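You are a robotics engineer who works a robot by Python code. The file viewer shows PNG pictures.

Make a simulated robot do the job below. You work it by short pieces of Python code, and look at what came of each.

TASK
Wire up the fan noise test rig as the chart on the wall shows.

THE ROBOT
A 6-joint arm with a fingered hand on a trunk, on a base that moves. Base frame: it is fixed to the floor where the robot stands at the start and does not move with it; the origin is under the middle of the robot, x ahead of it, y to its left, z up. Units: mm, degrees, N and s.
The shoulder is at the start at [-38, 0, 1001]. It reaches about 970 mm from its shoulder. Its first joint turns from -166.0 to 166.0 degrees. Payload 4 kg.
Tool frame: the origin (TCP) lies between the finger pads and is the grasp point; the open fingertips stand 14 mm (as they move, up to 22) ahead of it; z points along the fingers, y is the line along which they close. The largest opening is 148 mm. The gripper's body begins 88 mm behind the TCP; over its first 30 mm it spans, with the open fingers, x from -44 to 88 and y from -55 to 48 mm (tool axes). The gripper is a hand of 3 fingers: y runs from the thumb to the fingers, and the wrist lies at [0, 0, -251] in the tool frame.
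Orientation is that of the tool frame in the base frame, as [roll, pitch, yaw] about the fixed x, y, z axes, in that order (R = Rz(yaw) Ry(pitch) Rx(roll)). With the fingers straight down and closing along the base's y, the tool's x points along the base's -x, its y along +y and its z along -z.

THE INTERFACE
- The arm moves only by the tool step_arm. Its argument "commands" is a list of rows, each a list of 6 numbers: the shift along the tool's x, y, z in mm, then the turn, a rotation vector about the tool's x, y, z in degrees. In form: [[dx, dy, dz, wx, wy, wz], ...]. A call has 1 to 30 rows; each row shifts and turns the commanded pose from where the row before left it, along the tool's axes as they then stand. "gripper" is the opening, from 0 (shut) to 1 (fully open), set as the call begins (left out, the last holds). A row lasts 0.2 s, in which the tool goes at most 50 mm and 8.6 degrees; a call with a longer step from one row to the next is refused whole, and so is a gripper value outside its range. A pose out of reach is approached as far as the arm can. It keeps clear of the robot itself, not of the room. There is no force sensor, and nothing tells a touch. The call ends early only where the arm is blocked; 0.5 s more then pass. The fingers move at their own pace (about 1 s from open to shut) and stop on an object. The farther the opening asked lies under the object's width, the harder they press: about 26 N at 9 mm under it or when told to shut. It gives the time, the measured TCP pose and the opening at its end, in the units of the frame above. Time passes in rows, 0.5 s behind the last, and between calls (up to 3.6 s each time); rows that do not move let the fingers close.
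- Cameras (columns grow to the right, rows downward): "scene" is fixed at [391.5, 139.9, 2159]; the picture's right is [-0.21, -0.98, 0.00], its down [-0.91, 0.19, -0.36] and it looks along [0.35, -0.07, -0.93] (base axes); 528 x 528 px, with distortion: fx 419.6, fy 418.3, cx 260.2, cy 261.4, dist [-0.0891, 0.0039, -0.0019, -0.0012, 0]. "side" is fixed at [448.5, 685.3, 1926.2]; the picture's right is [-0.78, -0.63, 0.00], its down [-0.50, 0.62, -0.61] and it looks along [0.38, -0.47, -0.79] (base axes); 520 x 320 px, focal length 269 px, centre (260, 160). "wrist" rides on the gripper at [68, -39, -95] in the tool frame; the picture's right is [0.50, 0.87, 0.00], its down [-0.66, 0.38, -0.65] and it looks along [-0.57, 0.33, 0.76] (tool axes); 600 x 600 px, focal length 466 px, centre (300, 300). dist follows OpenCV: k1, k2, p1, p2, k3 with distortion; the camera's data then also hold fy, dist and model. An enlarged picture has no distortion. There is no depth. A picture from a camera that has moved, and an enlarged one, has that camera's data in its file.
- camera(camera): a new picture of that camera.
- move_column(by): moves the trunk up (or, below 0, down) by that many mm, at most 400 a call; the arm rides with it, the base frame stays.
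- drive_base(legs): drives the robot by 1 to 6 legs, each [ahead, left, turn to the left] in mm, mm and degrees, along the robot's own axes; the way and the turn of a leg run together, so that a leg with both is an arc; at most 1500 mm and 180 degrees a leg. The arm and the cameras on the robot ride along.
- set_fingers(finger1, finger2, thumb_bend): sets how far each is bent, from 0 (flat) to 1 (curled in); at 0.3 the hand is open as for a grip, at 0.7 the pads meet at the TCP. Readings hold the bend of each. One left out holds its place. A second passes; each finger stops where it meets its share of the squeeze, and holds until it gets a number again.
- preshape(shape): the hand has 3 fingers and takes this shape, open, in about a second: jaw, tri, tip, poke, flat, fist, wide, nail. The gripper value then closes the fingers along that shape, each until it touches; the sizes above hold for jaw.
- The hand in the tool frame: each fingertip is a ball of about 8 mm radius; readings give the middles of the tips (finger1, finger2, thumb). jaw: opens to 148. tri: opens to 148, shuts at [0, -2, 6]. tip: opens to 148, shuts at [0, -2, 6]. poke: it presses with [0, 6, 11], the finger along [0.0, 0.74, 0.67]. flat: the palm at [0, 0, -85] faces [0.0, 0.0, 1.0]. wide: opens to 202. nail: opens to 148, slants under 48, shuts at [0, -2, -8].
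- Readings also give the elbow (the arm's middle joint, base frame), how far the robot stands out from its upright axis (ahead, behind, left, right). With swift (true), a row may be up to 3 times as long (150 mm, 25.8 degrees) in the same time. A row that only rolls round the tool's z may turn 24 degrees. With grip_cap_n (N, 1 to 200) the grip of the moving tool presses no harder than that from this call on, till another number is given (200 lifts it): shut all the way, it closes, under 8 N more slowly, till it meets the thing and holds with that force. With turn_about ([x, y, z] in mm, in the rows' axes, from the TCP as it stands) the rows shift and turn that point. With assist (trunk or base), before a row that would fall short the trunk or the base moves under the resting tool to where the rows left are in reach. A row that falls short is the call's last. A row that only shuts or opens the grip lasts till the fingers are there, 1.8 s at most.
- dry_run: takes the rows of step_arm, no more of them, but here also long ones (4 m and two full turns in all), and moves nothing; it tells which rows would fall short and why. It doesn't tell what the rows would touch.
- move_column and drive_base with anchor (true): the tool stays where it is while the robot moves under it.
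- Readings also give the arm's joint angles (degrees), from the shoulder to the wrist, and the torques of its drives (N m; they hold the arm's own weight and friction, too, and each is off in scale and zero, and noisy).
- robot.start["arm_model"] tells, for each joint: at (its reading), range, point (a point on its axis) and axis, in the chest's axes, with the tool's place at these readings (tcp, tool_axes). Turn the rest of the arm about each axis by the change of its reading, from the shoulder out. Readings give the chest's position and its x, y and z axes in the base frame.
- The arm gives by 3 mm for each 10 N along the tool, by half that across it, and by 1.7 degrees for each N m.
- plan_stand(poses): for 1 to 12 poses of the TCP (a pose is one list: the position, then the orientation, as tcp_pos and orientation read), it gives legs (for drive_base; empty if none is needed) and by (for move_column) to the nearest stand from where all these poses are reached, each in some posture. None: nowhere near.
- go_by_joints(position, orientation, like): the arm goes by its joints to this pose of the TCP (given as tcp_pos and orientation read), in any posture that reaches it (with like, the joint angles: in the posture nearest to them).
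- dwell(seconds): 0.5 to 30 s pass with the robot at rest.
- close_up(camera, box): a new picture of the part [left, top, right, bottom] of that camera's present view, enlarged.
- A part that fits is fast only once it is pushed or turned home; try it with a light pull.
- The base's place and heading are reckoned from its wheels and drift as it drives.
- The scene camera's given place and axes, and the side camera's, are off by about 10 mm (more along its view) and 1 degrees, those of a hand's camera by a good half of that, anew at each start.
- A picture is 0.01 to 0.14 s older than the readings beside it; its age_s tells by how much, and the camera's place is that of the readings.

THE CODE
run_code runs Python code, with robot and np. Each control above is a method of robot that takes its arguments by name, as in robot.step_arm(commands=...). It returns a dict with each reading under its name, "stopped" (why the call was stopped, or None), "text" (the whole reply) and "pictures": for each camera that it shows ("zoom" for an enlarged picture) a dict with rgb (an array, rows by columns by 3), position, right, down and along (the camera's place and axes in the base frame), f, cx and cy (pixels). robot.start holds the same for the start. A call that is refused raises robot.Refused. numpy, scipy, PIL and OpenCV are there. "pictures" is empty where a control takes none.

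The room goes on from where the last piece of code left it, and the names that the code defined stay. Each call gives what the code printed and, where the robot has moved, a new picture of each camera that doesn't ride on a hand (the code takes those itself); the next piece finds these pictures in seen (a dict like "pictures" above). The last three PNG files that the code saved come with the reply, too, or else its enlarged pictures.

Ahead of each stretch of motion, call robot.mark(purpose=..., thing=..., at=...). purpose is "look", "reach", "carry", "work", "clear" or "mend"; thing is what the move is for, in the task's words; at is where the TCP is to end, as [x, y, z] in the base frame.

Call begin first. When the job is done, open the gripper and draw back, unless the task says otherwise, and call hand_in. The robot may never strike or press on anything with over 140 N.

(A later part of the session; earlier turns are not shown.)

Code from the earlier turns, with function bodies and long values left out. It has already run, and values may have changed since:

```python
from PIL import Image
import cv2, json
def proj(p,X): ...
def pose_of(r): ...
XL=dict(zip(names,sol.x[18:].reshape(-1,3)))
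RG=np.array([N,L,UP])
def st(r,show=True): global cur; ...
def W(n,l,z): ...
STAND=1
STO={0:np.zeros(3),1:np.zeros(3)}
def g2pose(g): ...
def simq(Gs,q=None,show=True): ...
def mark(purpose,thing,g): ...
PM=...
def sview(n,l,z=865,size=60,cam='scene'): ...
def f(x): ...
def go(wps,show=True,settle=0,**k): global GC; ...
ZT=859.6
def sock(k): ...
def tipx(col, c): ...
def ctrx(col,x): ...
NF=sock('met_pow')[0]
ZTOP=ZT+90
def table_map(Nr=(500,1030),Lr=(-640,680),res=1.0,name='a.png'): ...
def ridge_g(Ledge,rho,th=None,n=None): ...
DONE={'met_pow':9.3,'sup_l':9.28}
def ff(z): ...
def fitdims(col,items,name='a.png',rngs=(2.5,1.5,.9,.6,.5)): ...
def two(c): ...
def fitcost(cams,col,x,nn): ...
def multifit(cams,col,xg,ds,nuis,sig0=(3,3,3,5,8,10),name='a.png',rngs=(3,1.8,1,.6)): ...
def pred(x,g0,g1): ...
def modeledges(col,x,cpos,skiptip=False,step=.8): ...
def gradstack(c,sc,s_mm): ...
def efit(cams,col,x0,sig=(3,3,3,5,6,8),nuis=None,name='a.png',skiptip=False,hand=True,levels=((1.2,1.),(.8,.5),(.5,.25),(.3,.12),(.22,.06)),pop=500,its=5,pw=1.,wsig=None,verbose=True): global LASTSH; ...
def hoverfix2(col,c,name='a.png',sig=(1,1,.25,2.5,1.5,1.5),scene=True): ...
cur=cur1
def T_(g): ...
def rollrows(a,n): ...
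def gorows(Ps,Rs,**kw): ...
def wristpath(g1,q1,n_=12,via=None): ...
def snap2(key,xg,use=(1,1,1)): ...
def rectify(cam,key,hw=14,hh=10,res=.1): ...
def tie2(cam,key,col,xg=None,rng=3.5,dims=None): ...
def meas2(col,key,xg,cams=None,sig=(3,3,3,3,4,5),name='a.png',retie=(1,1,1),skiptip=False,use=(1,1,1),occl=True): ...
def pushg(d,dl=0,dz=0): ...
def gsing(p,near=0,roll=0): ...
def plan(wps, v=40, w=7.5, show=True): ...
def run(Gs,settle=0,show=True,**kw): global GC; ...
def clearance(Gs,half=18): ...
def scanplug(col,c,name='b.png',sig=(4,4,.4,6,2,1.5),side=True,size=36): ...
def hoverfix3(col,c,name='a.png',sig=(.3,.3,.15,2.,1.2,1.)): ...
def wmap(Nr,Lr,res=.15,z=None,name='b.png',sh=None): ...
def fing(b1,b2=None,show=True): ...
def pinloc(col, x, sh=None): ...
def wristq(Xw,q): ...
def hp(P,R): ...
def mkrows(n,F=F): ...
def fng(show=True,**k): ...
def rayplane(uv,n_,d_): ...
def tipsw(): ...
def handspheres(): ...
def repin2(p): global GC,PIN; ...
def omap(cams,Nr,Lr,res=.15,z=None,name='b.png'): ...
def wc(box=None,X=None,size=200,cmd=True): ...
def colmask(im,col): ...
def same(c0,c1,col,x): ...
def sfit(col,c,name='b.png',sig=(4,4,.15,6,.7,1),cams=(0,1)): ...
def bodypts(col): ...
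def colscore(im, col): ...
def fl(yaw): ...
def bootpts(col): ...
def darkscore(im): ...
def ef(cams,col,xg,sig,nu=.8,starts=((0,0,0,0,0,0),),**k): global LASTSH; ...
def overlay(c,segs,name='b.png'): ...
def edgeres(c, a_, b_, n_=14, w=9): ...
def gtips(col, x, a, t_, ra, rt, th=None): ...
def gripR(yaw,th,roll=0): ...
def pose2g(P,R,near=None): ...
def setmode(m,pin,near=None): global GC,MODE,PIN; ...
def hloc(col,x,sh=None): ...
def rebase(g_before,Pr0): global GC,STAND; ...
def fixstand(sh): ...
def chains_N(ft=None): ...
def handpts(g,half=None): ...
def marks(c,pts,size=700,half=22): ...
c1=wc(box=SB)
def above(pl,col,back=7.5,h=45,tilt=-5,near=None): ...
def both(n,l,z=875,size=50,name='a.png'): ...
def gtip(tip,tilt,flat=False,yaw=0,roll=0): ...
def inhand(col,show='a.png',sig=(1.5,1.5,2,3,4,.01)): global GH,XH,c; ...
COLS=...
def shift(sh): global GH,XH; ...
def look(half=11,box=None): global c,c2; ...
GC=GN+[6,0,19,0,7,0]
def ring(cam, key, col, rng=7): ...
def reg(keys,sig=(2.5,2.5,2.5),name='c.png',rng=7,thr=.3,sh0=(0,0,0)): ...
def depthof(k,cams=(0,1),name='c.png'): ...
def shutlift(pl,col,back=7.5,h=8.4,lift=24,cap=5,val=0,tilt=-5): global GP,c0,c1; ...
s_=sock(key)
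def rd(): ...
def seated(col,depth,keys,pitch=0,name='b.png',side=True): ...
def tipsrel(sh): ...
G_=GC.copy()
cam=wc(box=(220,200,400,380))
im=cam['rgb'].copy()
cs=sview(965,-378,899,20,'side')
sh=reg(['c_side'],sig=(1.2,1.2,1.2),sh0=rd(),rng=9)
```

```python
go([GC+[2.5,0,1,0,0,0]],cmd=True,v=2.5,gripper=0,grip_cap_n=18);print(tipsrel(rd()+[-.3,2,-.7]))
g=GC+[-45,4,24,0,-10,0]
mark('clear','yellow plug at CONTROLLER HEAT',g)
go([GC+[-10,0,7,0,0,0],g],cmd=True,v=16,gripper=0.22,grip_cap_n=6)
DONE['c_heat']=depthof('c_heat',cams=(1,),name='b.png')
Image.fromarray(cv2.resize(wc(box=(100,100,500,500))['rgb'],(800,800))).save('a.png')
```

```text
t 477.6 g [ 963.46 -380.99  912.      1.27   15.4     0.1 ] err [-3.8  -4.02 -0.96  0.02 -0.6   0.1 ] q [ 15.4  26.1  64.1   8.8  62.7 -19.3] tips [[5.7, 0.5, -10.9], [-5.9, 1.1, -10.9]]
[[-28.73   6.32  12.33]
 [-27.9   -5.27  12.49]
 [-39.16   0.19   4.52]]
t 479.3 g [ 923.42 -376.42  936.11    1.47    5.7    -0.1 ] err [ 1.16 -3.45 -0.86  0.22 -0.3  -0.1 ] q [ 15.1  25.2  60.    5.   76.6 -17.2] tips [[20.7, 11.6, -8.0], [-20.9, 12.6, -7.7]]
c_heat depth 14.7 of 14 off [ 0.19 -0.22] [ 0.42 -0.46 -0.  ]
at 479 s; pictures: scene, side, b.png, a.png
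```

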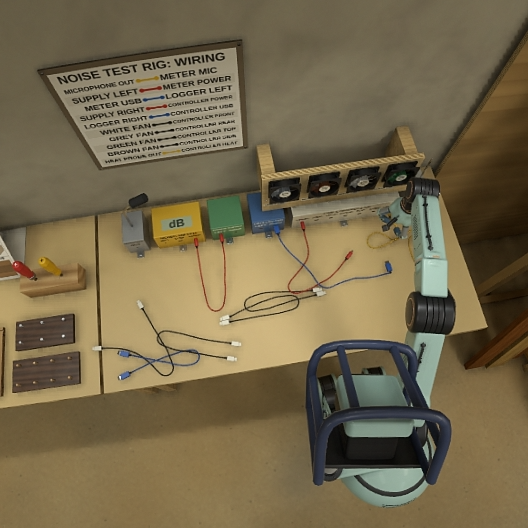

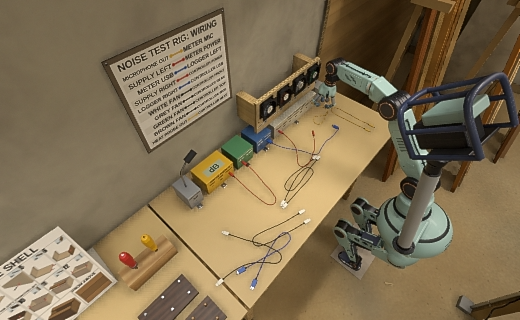

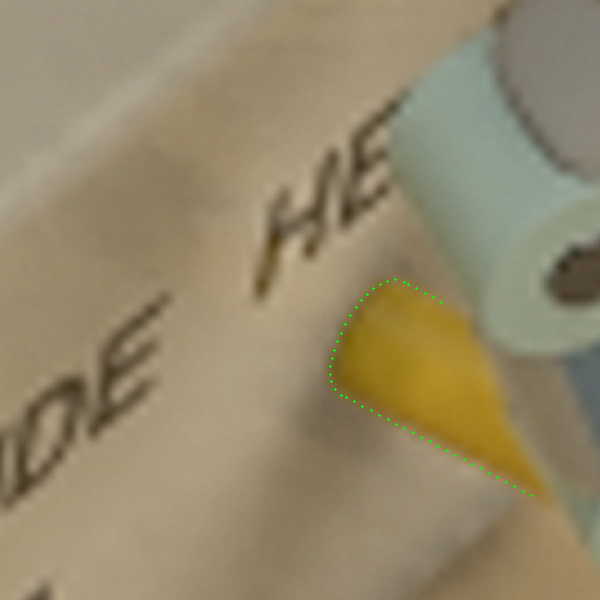

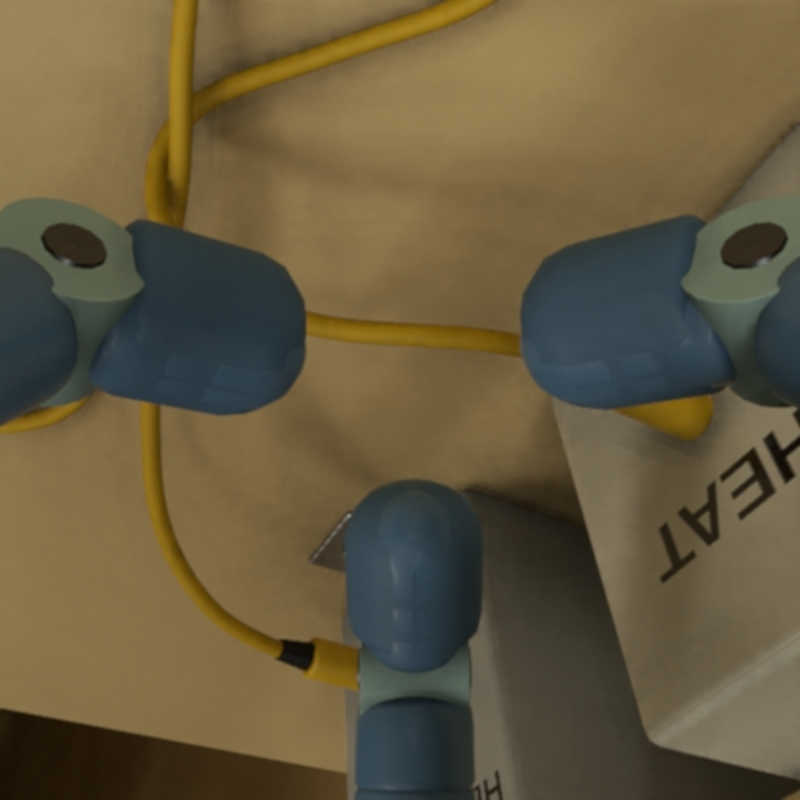

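```python
pl=sfit('red',(855,-218,-48),'b.png');THING='red plug to POWER SUPPLY RIGHT'
ga=above(pl,'red',back=7,h=17)
wps=[np.r_[880,-290,935,-20,0,0],np.r_[853,-220,905,ga[3]+4,-5,0],ga]
Gs,ok=plan(wps,v=36,w=8.3);print(clearance(Gs))
if ok:
    mark('reach','red plug for POWER SUPPLY RIGHT',ga+[0,0,-9,0,0,0]);run(Gs,gripper=0.18)
    HB=(190,160,490,460);c=wc();xg=tipx('red',pl);x=ef([c],'red',xg,(.8,.8,.15,2,.5,.01),nu=2.5,name='a.png');print(rd())
```

```text
red [ 853.26 -216.88  -47.65] z 5.8 [-0.24 -0.12]
9 rows 1 0 every row is in reach []
[(np.float64(7.1), 'table', 'f2tip'), (np.float64(7.5), 'table', 'f1tip'), (np.float64(10.3), 'table', 'thtip'), (np.float64(12.1), 'table', 'f2dip')]
t 481.5 g [ 849.07 -216.69  875.47  -47.33   -5.3    -0.4 ] err [ 0.52 -4.98 -1.13  0.32 -0.3  -0.4 ] q [-1.4 18.  81.5  3.4 71.2 47.3] tips [[17.8, 11.0, -8.3], [-18.0, 11.2, -7.9]]
tip [ 868.59 -233.59  865.74] ypr [-47.59   0.43   0.  ] shift [ 1.35 -2.21 -0.41] sc 219 
  f1 [13.57 17.26 10.62] th [ 13.69 -18.54  10.21] pin [10.04 -0.53 10.66]
[ 0.62 -2.98 -1.33]
at 481 s; pictures: scene, side, b.png, a.png
```

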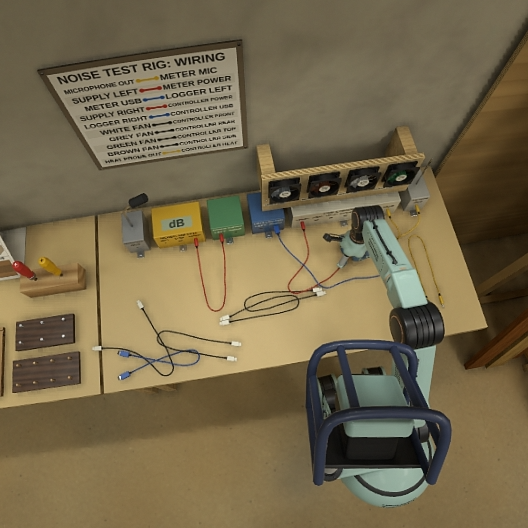

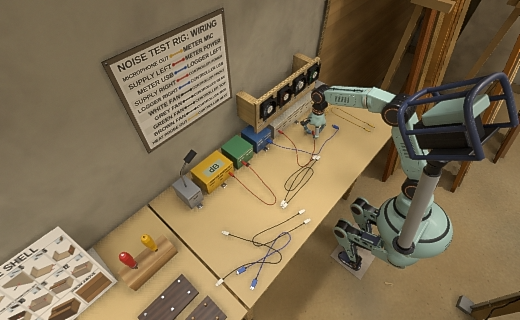

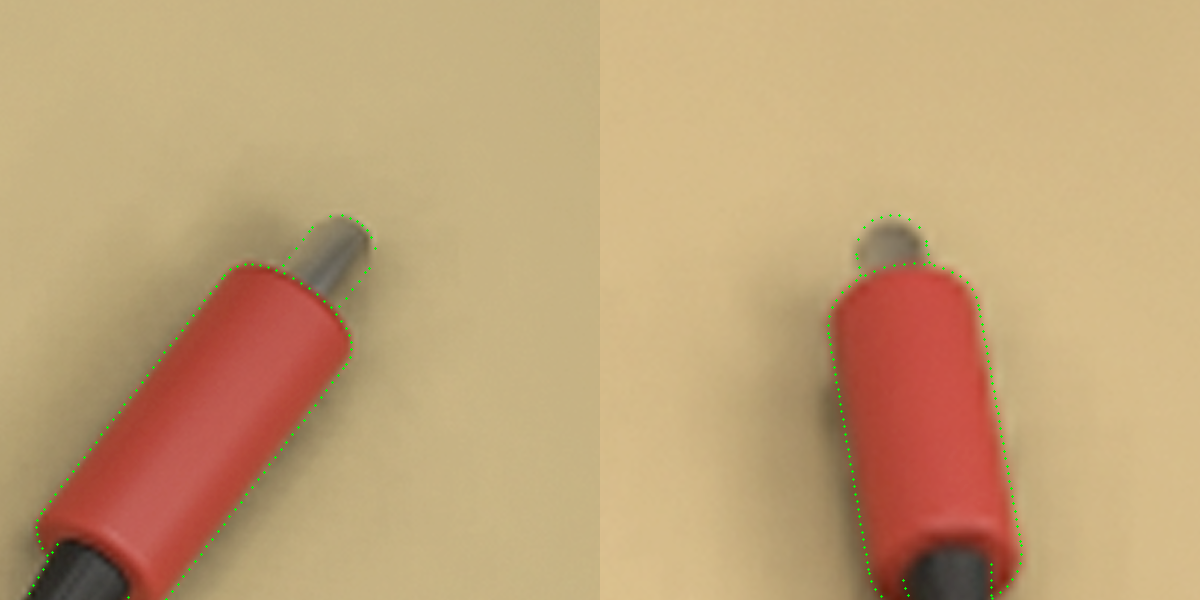

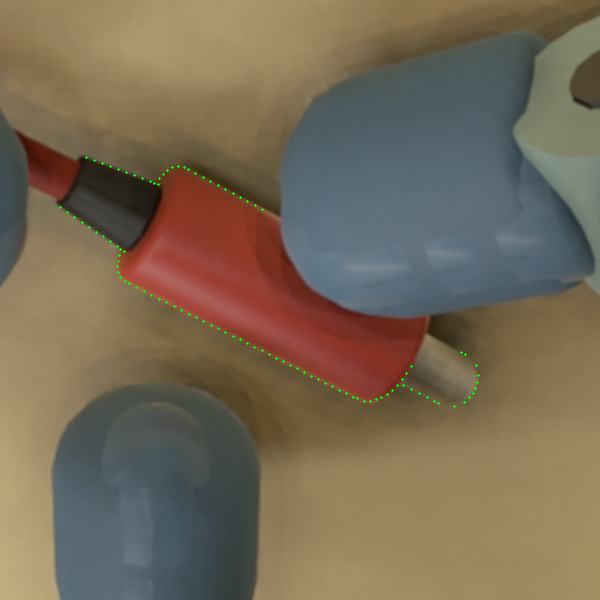

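```python
GC[:3]+=LASTSH;pl=ctrx('red',x)
shutlift(pl,'red',back=6.2,h=8.3,val=0.035,cap=5)
xg=tipx('red',pl)+[0,0,24+5,0,8,0]
x=ef([c1],'red',xg,(3,3,6,5,10,.01),nu=.1,starts=((0,0,0,0,0,0),(0,0,-7,0,-12,0),(0,0,7,0,12,0)),name='a.png')
```

```text
t 482.3 g [ 848.08 -213.14  868.77  -47.33   -5.3    -0.4 ] err [ 0.33 -2.36  0.87  0.25 -0.3  -0.4 ] q [-1.8 18.1 82.7  3.4 69.8 47.5] tips [[17.9, 10.1, -7.8], [-18.0, 11.2, -7.9]]
shut 485.0 [[8.1, 4.1, -10.5], [-7.3, 4.5, -9.8], [-0.1, -8.3, -10.6]] 6.7
t 486.8 g [ 848.63 -212.31  891.97  -47.33   -5.3    -0.4 ] err [ 0.88 -1.53  0.07  0.25 -0.3  -0.4 ] q [-1.9 17.  80.5  3.3 73.1 47.9] tips [[8.5, 6.1, -7.3], [-9.3, 5.9, -7.6]]
lifted [[8.5, 6.1, -7.3], [-9.3, 5.9, -7.6], [0.4, -11.2, -8.0]] 5.4
tip [ 871.98 -236.13  871.13] ypr [-51.62  -4.4   -0.  ] shift [-0.    0.    0.01] sc -185 
  f1 [-1.31  5.12 17.3 ] th [ -0.26 -12.65  17.7 ] pin [ 0.69 -3.25 18.03]
at 487 s; pictures: scene, side, a.png
```

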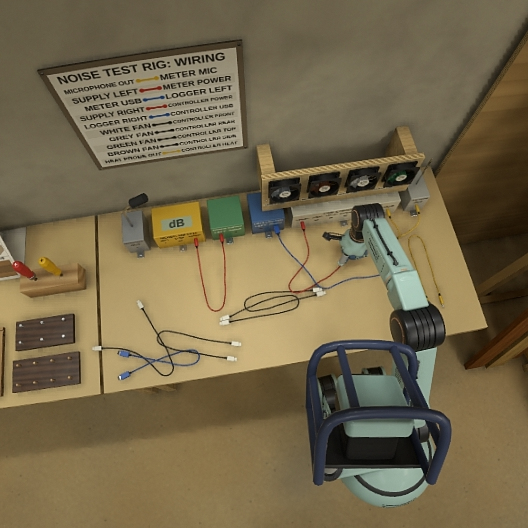

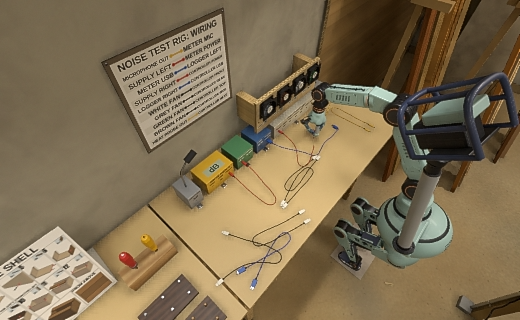

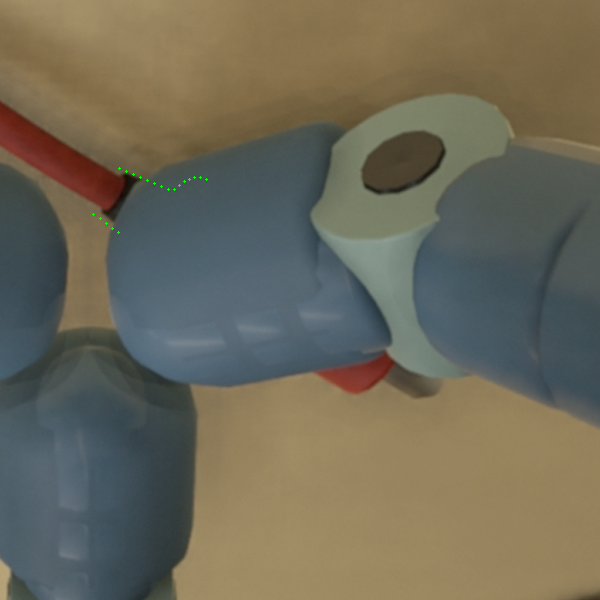

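```python
cs=sview(860,-222,865,22,'side')
xs=efit([cs],'red',tipx('red',pl+[5,-5,0]),sig=(5,5,.15,8,.7,1),name='b.png',verbose=False);pl=ctrx('red',xs);print(pl)
ga=above(pl,'red',back=8.3,h=17);mark('mend','red plug, gripped anew',ga-[0,0,9,0,0,0])
go([ga+[0,0,8,0,0,0],ga],cmd=True,v=7,gripper=.18)
c=wc();xg=tipx('red',pl);x=ef([c],'red',xg,(2,2,.15,3,.5,.01),nu=1,name='a.png');print(rd())
```

```text
[ 857.02 -222.73  -49.69]
t 487.7 g [ 852.33 -220.5   876.79  -49.43   -5.2    -0.4 ] err [-1.   -2.12  0.19  0.26 -0.2  -0.4 ] q [-0.9 18.4 80.7  3.7 71.4 48.9] tips [[18.1, 10.9, -8.6], [-18.2, 11.1, -7.9]]
tip [ 871.61 -241.32  865.74] ypr [-50.33   0.46   0.  ] shift [0.03 0.18 0.13] sc 232 
  f1 [10.98 18.85 11.5 ] th [ 11.52 -17.45  10.78] pin [ 7.74  0.71 11.23]
[-0.9  -0.12 -0.01]
at 488 s; pictures: scene, side, b.png, a.png
```

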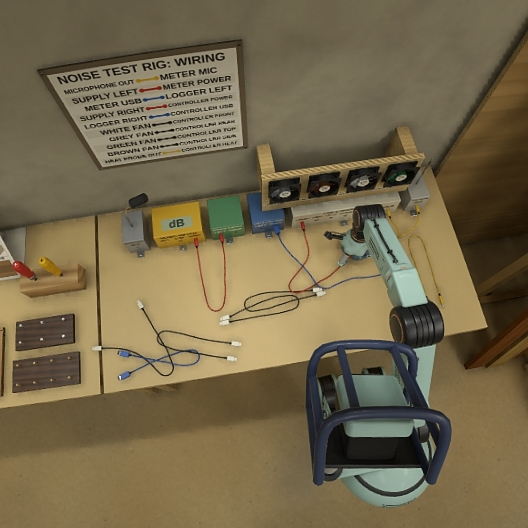

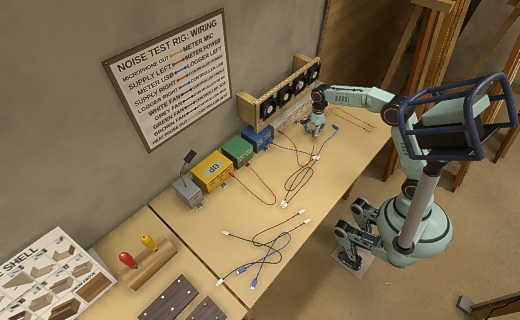

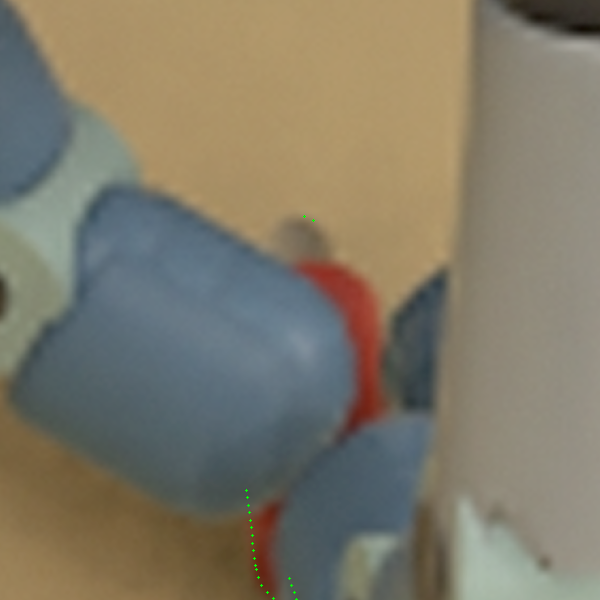

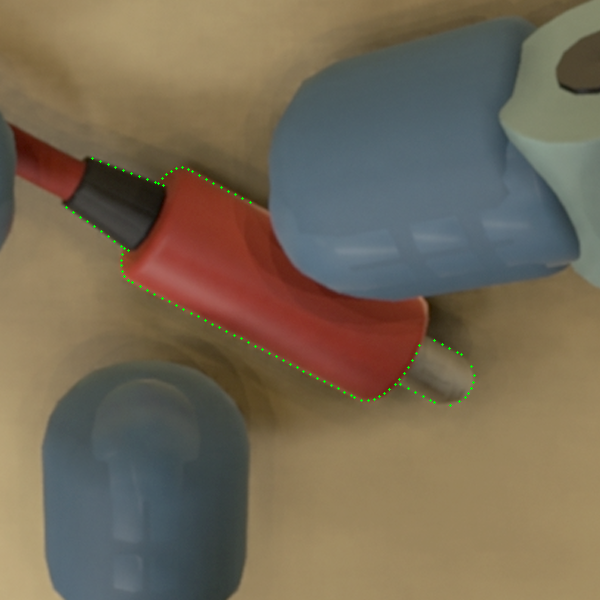

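```python
GC[:3]+=LASTSH;pl=ctrx('red',x)
shutlift(pl,'red',back=8.5,h=8.1,val=0.0,cap=5)
xg=tipx('red',pl)+[0,0,24+10,0,17,0]
x=ef([c1],'red',xg,(3,3,6,5,10,.01),nu=.1,starts=((0,0,0,0,0,0),(0,0,-7,0,-12,0),(0,0,5,0,8,0)),name='a.png')
```

```text
t 488.5 g [ 852.37 -221.47  868.    -50.33   -5.1    -0.3 ] err [-0.99 -2.17  0.3  -0.01 -0.1  -0.3 ] q [-0.8 18.8 81.5  3.8 70.1 49.4] tips [[18.1, 10.9, -8.6], [-18.2, 11.1, -7.9]]
shut 493.8 [[12.1, 6.7, -8.0], [-11.7, 5.5, -8.9], [-0.7, -13.8, -8.4]] 11.2
t 495.6 g [ 854.29 -221.66  891.5   -50.33   -5.1    -0.4 ] err [ 0.93 -2.36 -0.2  -0.01 -0.1  -0.4 ] q [-0.8 17.7 79.3  3.7 73.4 49.7] tips [[11.4, 3.8, -7.9], [-10.5, 4.1, -7.9]]
lifted [[11.4, 3.8, -7.9], [-10.5, 4.1, -7.9], [-0.1, -11.0, -10.8]] 7.7
tip [ 871.38 -243.06  901.18] ypr [-51.73  20.67   0.  ] shift [ 0.    0.   -0.01] sc 189 
  f1 [ 2.21 11.88  3.26] th [  2.99 -10.01   2.94] pin [5.85 0.57 1.64]
at 496 s; pictures: scene, side, a.png
```

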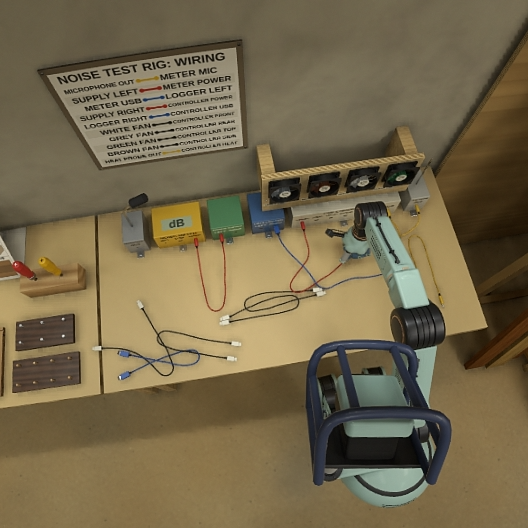

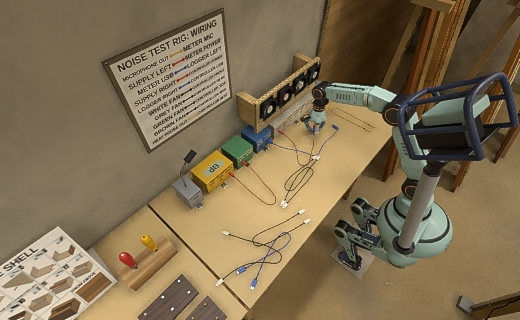

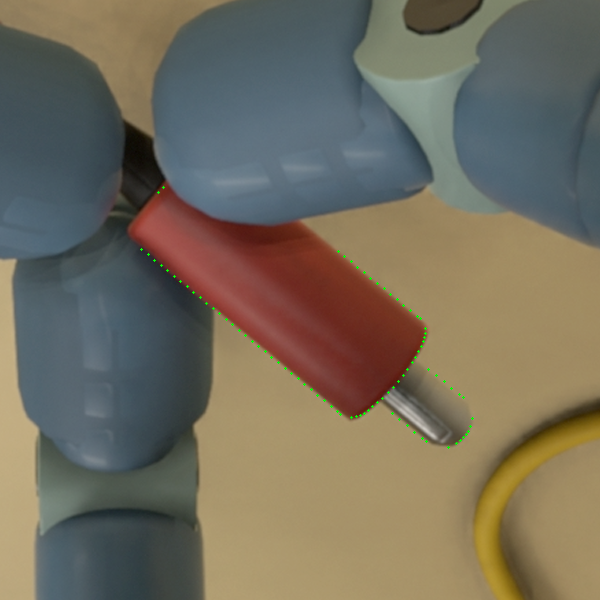

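```python
XH,GH=x.copy(),GC.copy()
wps=[np.r_[825,-290,935,-55,-3,0],np.r_[780,-385,990,-50,0,0]]
Gs,ok=plan(wps,v=30,w=7)
if ok:
    mark('carry',THING,np.r_[957,144,885,0,8,0]);run(Gs);c2=wc();print(same(c1,c2,'red',XH),cur['fingertips'])
    table_map((640,1000),(-480,100),name='a.png',res=.55)
print(cur['robot x, y, heading'],cur['stands out'],RG)
```

```text
9 rows 1 0 every row is in reach []
t 498.2 g [ 780.7  -387.9   990.87  -50.03   -0.2    -0.2 ] err [ 0.7  -2.9   0.87 -0.03 -0.2  -0.2 ] q [20.1  5.3 83.   4.3 79.5 29.5] tips [[11.4, 3.8, -7.9], [-10.5, 4.1, -7.9]]
0.9575495049504951 [[11.4, 3.8, -7.9], [-10.5, 4.1, -7.9], [-0.2, -11.4, -9.4]]
[320.9, -252.7, -3.2] [516.0, 316.0, 348.0, 260.0] [[ 1.   -0.06  0.  ]
 [ 0.06  1.    0.  ]
 [ 0.    0.    1.  ]]
at 498 s; pictures: scene, side, a.png
```

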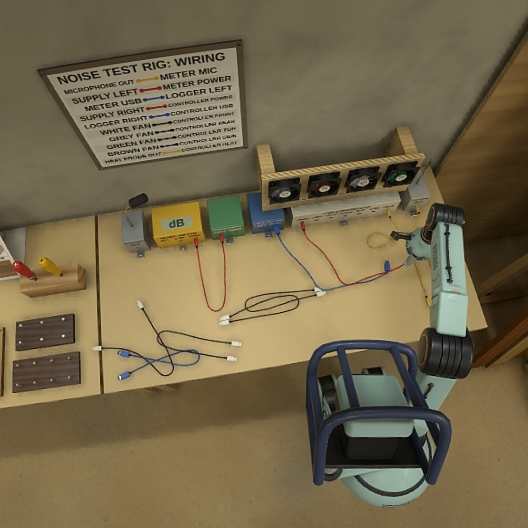

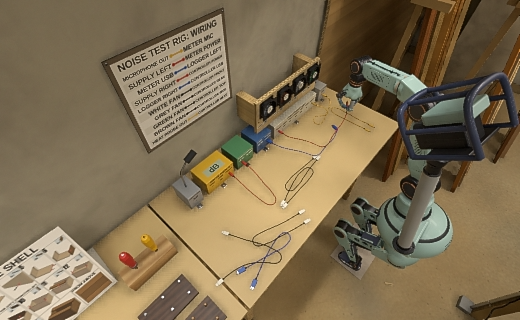

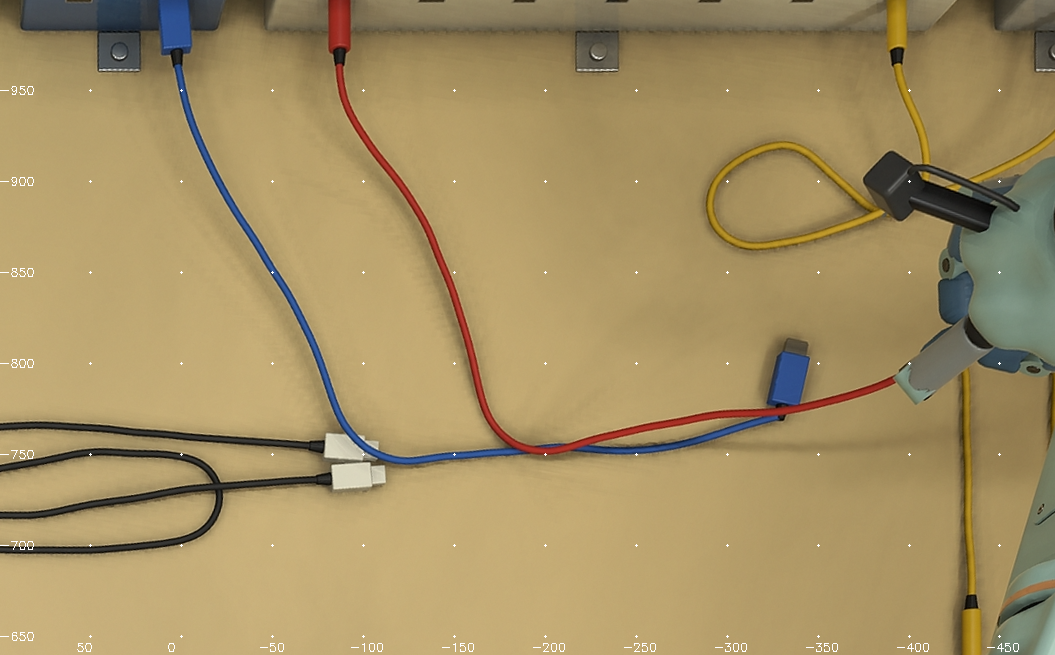

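```python
def clear2(Gs,skip=(),n=4):
    # finger links as capsules against table, devices, fans and the seated plugs
    w=[]
    for g in Gs:
        H={nm:(p,r_) for nm,p,r_ in handpts(g)};pts=[(nm,p,r_) for nm,(p,r_) in H.items() if nm not in('palm',)]
        for f in ('f1','f2','th'):
            for a,b in (('tip','dip'),('dip','pip'),('pip','base')):
                for t in (.33,.67): pts.append((f+a+b,H[f+a][0]*(1-t)+H[f+b][0]*t,H[f+a][1]*(1-t)+min(H[f+b][1],12)*t))
        P,R=g2pose(g);pts+=[('body',RG@(P+R@np.array([x_,y_,z_])),4) for x_,y_ in ((-40,0),(40,0),(0,44),(0,-51),(28,34),(-28,34)) for z_ in (-92,-115)]
        for nm,p,r_ in pts:
            box=lambda lo,hi:np.linalg.norm(np.maximum(np.maximum(np.array(lo)-p,p-np.array(hi)),0))+min(0,np.max(np.maximum(np.array(lo)-p,p-np.array(hi))))
            d=[(p[2]-ZT,'table'),(box((NF,-520,0),(1200,510,ZTOP)),'device'),(box((1019.3,-450,0),(1200,60,1150)),'panel'),(box((994.3,-425,1033),(1200,35,1130)),'fans')]
            for k in DONE:
                if k in skip: continue
                s=sock(k);b=np.array(PM[COLS[k]]['b']);d.append((box(s-[b[0],b[1]/2,b[2]/2],s+[0,b[1]/2,b[2]/2]) if not PM[COLS[k]]['rnd'] else np.linalg.norm(p-[np.clip(p[0],s[0]-b[0],s[0]),s[1],s[2]])-b[1]/2,k))
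            w+=[(round(float(a_-r_),1),b_,nm) for a_,b_ in d]
    w.sort();o=[];[o.append(e) for e in w if (e[1],e[2][:2]) not in [(u[1],u[2][:2]) for u in o]];return o[:n]
def walk(legs):
    global XH,GH
    Pr0=pose_of(cur);g0=GC.copy();xh=pred(XH,GH,GC)
    st(robot.drive_base(legs=legs),False);print(cur['stopped'],cur['robot x, y, heading'],cur['time'])
    rebase(g0,Pr0);XH=pred(xh,g0,GC);GH=GC.copy()
mark('carry',THING,np.r_[957,144,885,0,8,0])
walk([[0,180,0]])
c2=wc();print(same(c1,c2,'red',XH) if 0 else '',cur['fingertips'])
key='sup_r';s_=sock(key)
for rl in (-6,0,6):
    g=gtip(s_+[2.2,0,1.2],8,yaw=-1,roll=rl);print(rl,g,clear2([g]))
```

```text
None [330.5, -76.3, -3.2] 500.5
GC [ 779.95 -201.34  990.31  -50.1     0.1     0.  ] bias [-0.7   2.9  -0.87  0.03  0.2   0.2 ]
 [[11.4, 3.8, -7.9], [-10.5, 4.1, -7.9], [-0.2, -11.4, -9.4]]
-6 [959.73 145.17 884.86  -3.42   8.    -6.  ] [(-5.4, 'sup_l', 'f1dippip'), (-1.7, 'device', 'f1pip'), (3.7, 'device', 'f2pip'), (14.3, 'table', 'f1tip')]
0 [959.69 144.97 884.91   0.58   8.     0.  ] [(-1.0, 'sup_l', 'f1dippip'), (0.9, 'device', 'f2pip'), (1.6, 'device', 'f1pip'), (14.8, 'table', 'thtip')]
6 [959.55 144.76 885.13   4.54   8.     6.  ] [(-2.2, 'device', 'f2pip'), (1.7, 'sup_l', 'f1dippip'), (4.5, 'device', 'f1pip'), (14.7, 'table', 'f2tip')]
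at 500 s; pictures: scene, side, 1453_zoom.png
```

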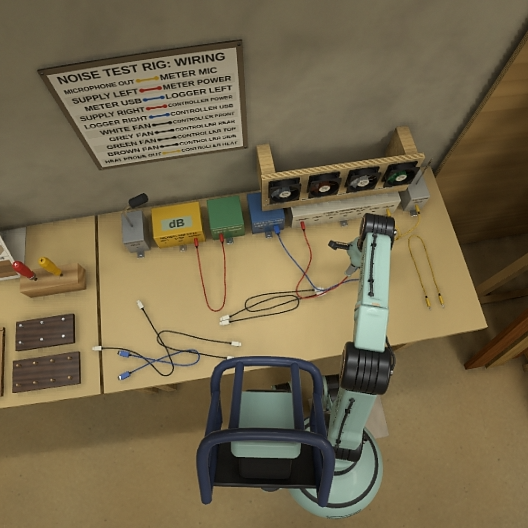

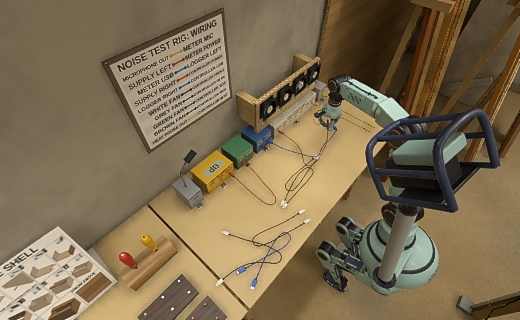

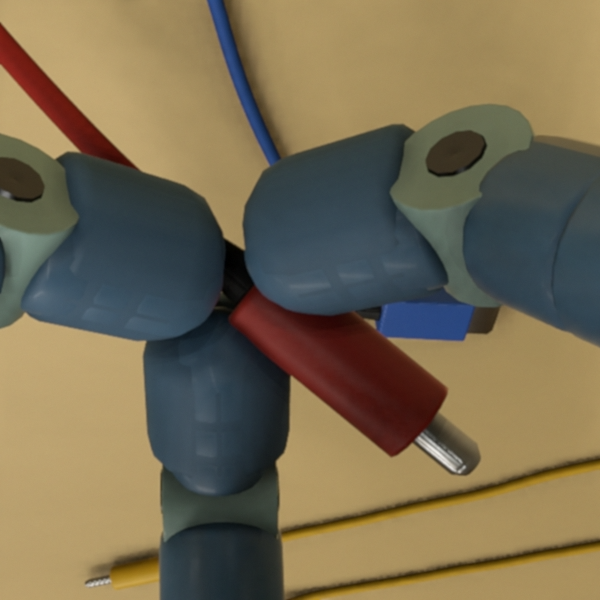

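```python
gp=gtip(s_+[-16,0,3],6,yaw=-1,roll=4)
wps=[np.r_[840,-90,975,-35,2,0],np.r_[895,70,935,-10,5,2],gp+[-12,-8,10,-2,0,0],gp]
Gs,ok=plan(wps,v=44,w=7);simq(Gs);print(clear2(Gs))
if ok:
    run(Gs);HB=(200,190,500,490);x=inhand('red');sh=reg(['sup_r','log_l'],sig=(4,4,1.5),rng=9,sh0=rd());print(rd())
```

```text
11 rows 1 0 every row is in reach []
n 11 end q [-19.  31.  58.  -2.  72.  15.] min [-19.   5.  58.  -3.  71.  15.] max [17. 31. 83.  4. 79. 32.] step [6. 5. 4. 2. 1. 4.] err 0.0
[(3.6, 'sup_l', 'f1dippip'), (16.5, 'device', 'f2pip'), (17.9, 'table', 'f2tip'), (18.4, 'table', 'thtip')]
t 503.7 g [942.89 140.65 886.68   2.87   5.6    3.7 ] err [ 2.01 -4.19 -1.11 -0.13 -0.4  -0.3 ] q [-18.3  31.8  56.9  -2.   72.5  14.9] tips [[11.7, 4.1, -8.0], [-10.5, 4.1, -7.9]]
tip [968.5  145.58 902.57] ypr [ 1.57 31.43  5.  ] shift [ 0.   -0.01 -0.  ] sc 165 
  f1 [ 2.92 11.93  3.07] th [  2.54 -10.27   3.31] pin [5.81 0.16 1.78]
sup_r [ 0.   3.4 -0.3] 0.84
log_l [ 0.   2.  -5.3] 0.14
shift [ 1.89 -4.42 -1.11] rot [-0.01 -0.   -0.01] sd [1.85 1.09 1.31] chi 0.3
[ 2.11 -2.19 -1.31]
at 504 s; pictures: scene, side, a.png, c.png
```

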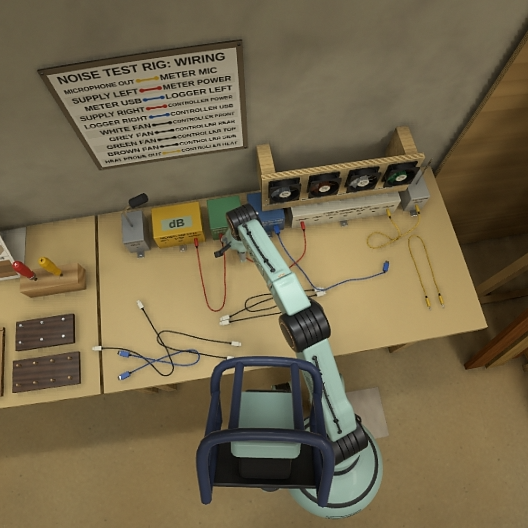

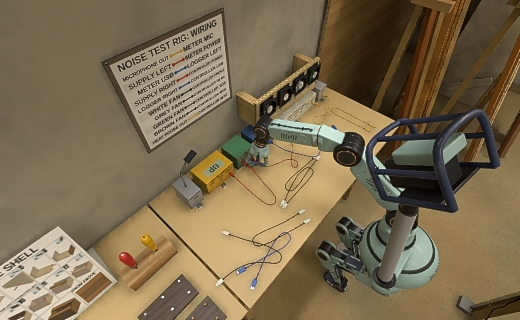

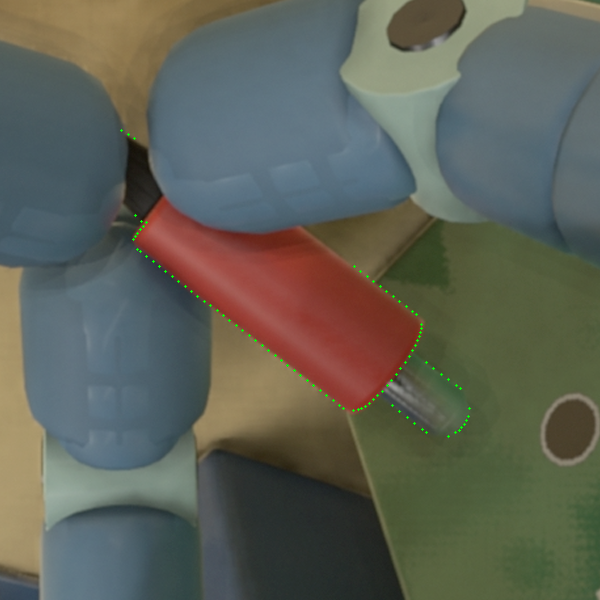

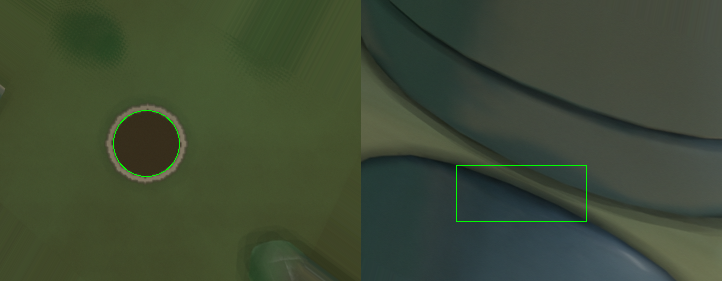

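```python
def overlay(sh,name='a.png'):
    G_=GC.copy();GC[:3]+=sh;cf=wc(box=(0,0,600,600));GC[:]=G_;im=cv2.resize(cf['rgb'],(1200,1200))
    for k in XL:
        uv=proj(cf,W(*sock(k)))
        if (0<uv).all() and (uv<600).all() and (W(*sock(k))-cf['position'])@cf['along']>0: cv2.circle(im,tuple((uv*2).round().astype(int).tolist()),2,(0,255,0),-1);print(k,uv)
    Image.fromarray(im).save(name)
overlay(sh)
G_=GC.copy();GC[:3]+=sh;xh=pred(XH,GH,GC)
cams=[wc(),sview(xh[0]-15,xh[1],xh[2]-8,20,'side'),sview(xh[0]-15,xh[1],xh[2]-8,30)];x2=ef(cams[:2],'red',xh,(1,1,1,2,2,.01),nu=2,name='b.png');print(xh);GC[:]=G_
```

```text
sup_r [471.67 392.42]
log_l [305.72 530.44]
log_r [241.46 583.93]
b_sup [454.92 234.77]
b_log [242.6  466.91]
tip [970.2  140.77 901.17] ypr [ 1.18 30.98  5.  ] shift [0. 0. 0.] sc 182 
  f1 [ 3.14 12.11  2.98] th [  2.9  -10.09   3.14] pin [6.12 0.37 1.67]
[970.39 141.16 901.46   1.57  31.43   5.  ]
at 504 s; pictures: a.png, b.png
```

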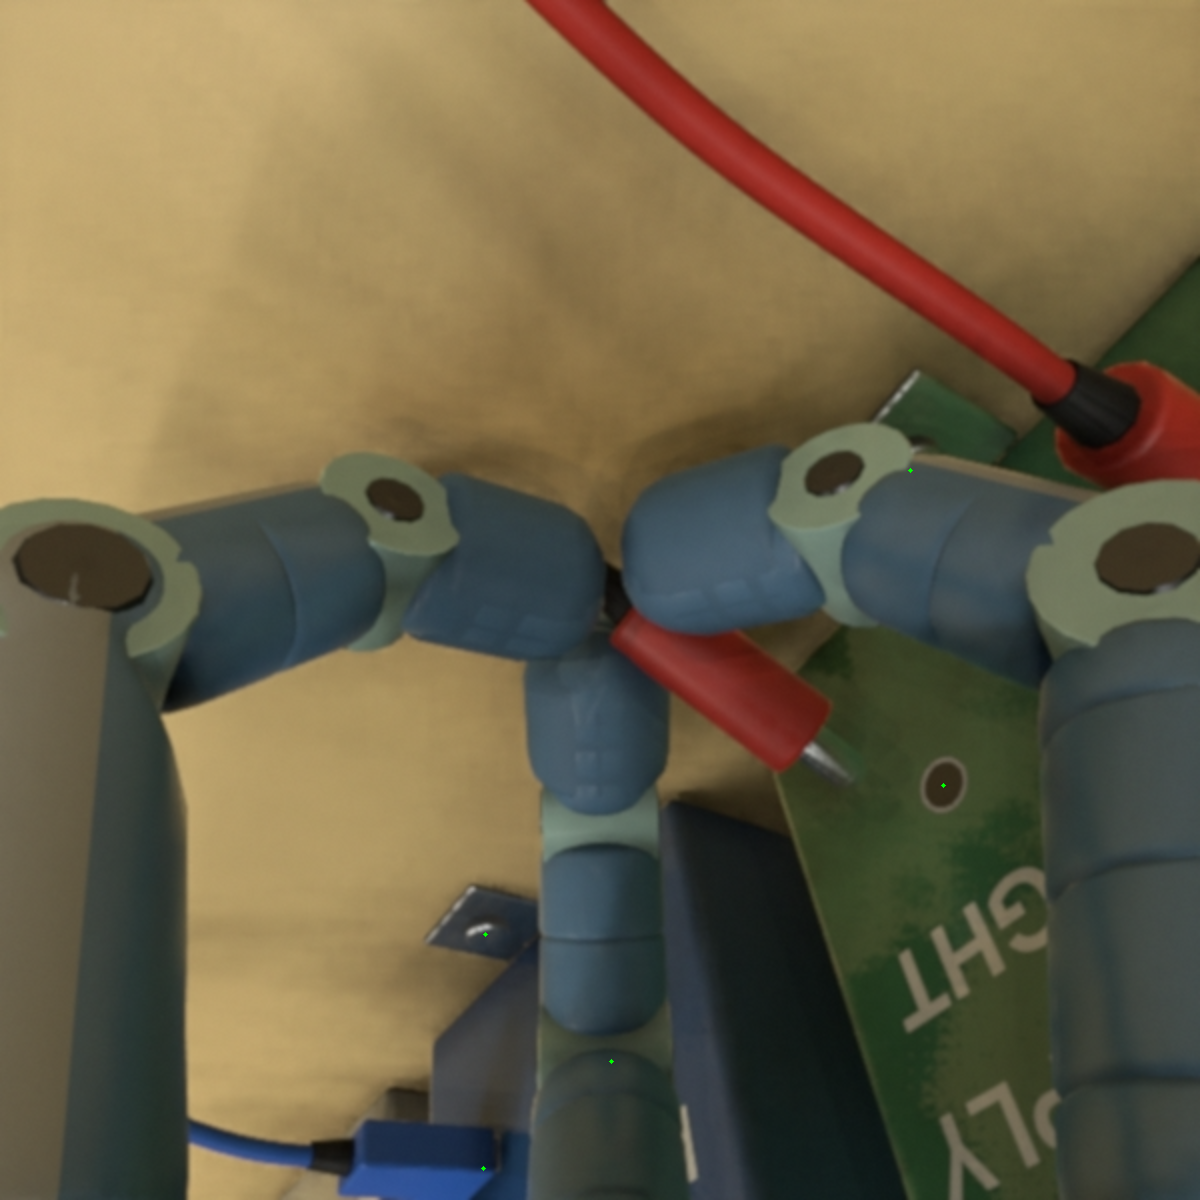

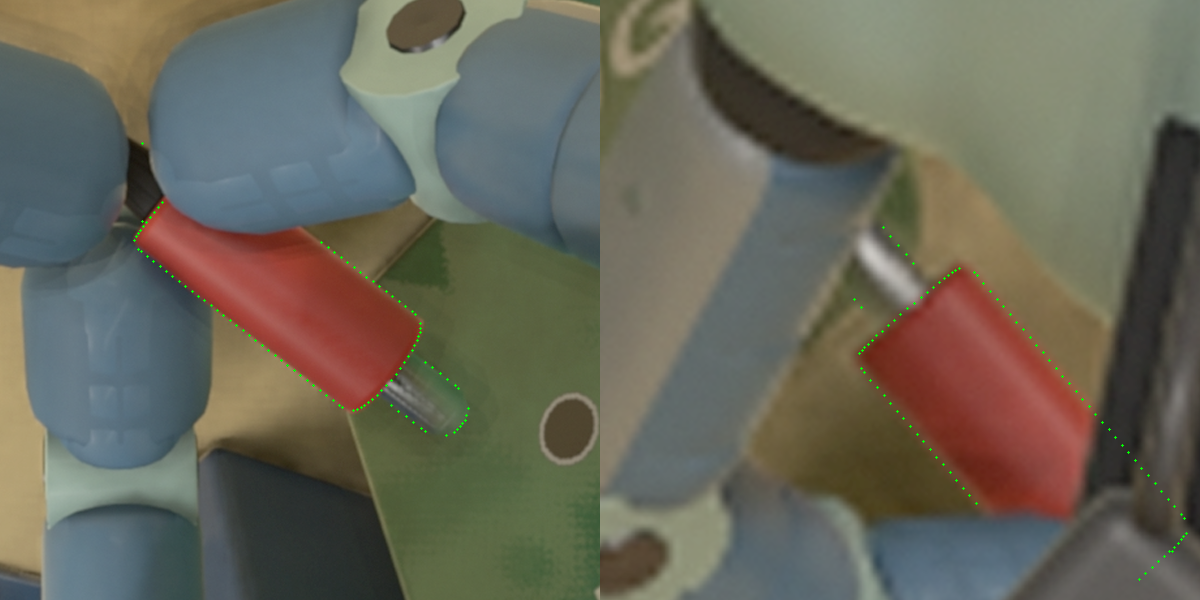

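```python
STO[STAND][:2]+=(np.array([-.2,-2.2,0])@RG)[:2];shift(sh)
g=gtip(s_+[-1.2,0,-0.6],6,yaw=0,roll=4);print(g,pred(XH,GH,g),clear2([g+[3.3,0,1.8,0,0,0]]))
go([g+[-4,0,0,0,0,0],g],cmd=True,v=6,w=3)
look(half=11);d,sc_,v=ring(c,key,'red');print(d,sc_,rd())
```

```text
[955.57 143.96 884.26   1.43   6.     4.  ] [983.2  143.94 899.05   0.    31.43   5.  ] [(-0.2, 'device', 'f2pip'), (1.6, 'device', 'f1pip'), (1.7, 'sup_l', 'f1dippip'), (16.2, 'table', 'f2tip')]
t 504.7 g [953.9  142.57 884.05   1.27   5.4    3.7 ] err [-1.67 -1.39 -0.2  -0.16 -0.6  -0.3 ] q [-18.3  34.7  51.9  -2.2  74.5  16.7] tips [[11.7, 4.1, -8.0], [-10.5, 4.1, -7.9]]
[[11.7, 4.1, -8.0], [-10.5, 4.1, -7.9], [-0.4, -10.9, -10.5]]
[0.  0.4 0.8] 0.7749862075241213 [-1.57  0.61 -0.4 ]
at 505 s; pictures: scene, side, a.png
```

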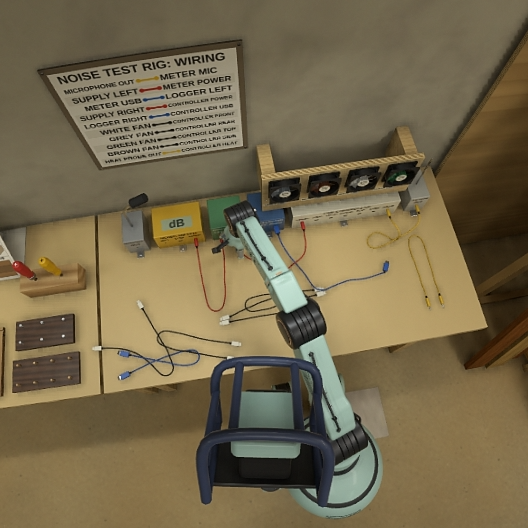

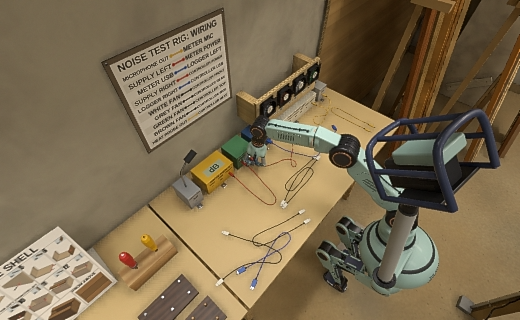

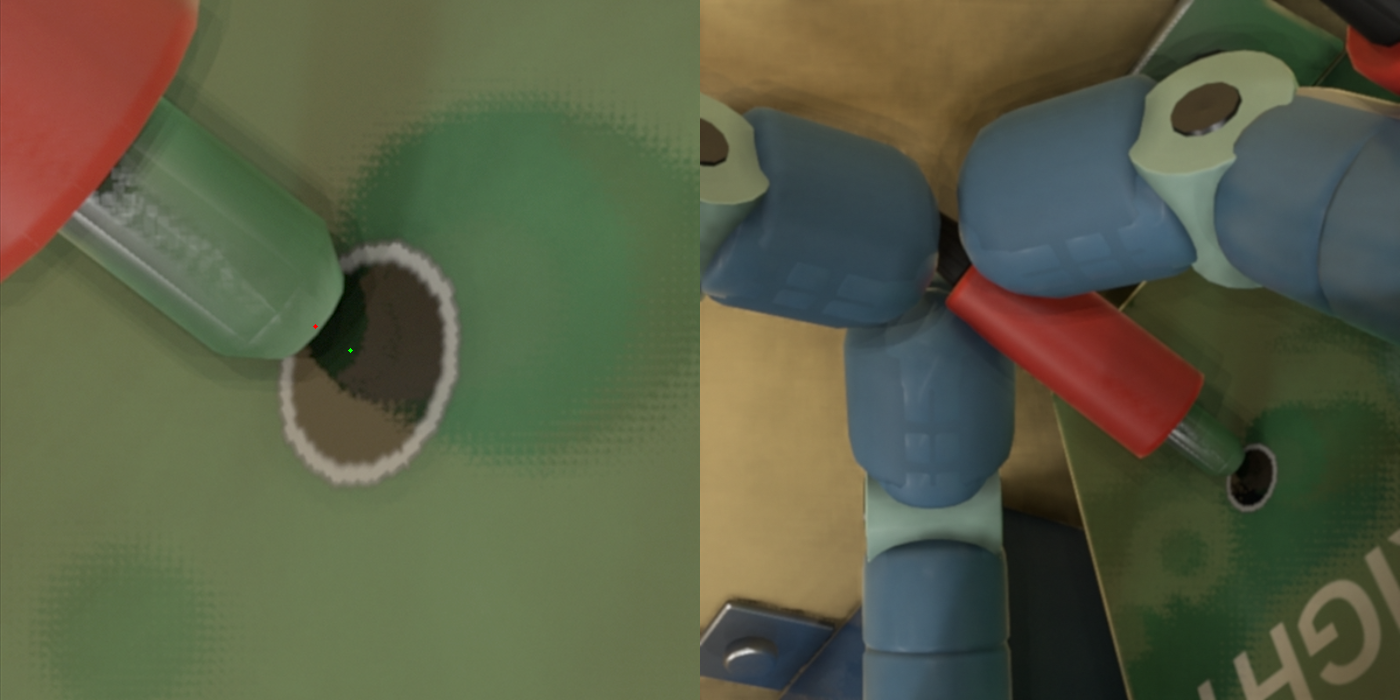

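```python
mark('work','red plug into POWER SUPPLY RIGHT',GC+[10,0,22,0,0,0])
GN=GC+[4.4,.4,2.5,0,0,0]
go([GN],cmd=True,v=3)
go([GN+[-.6,0,7,0,0,0],GN+[-1.5,0,14,0,0,0]],cmd=True,v=3.5)
look(half=11);sh=reg([key],sig=(1.2,1.2,1.2),sh0=rd());print(tipsrel(sh))
```

```text
t 505.5 g [956.65 143.62 885.25   1.27   5.4    3.7 ] err [-3.32 -0.74 -1.5  -0.16 -0.6  -0.3 ] q [-18.2  35.7  49.9  -2.1  75.7  16.6] tips [[11.0, 2.7, -7.4], [-10.9, 2.9, -8.1]]
t 506.8 g [955.69 143.17 898.44   1.27   5.3    3.7 ] err [-2.78 -1.19 -2.31 -0.16 -0.7  -0.3 ] q [-18.3  35.3  48.4  -2.1  77.8  16.6] tips [[12.1, 3.1, -6.9], [-12.4, 2.4, -6.7]]
[[12.1, 3.1, -6.9], [-12.4, 2.4, -6.7], [-0.3, -11.5, -8.4]]
sup_r [0.  2.  3.7] 0.62
shift [-2.33 -0.31 -1.4 ] rot [-0.04 -0.03 -0.02] sd [0.83 0.66 0.84] chi 1.8
[[-32.83  12.18  -1.  ]
 [-32.9  -12.25  -2.98]
 [-47.2   -0.55  -1.9 ]]
at 507 s; pictures: scene, side, a.png, c.png
```

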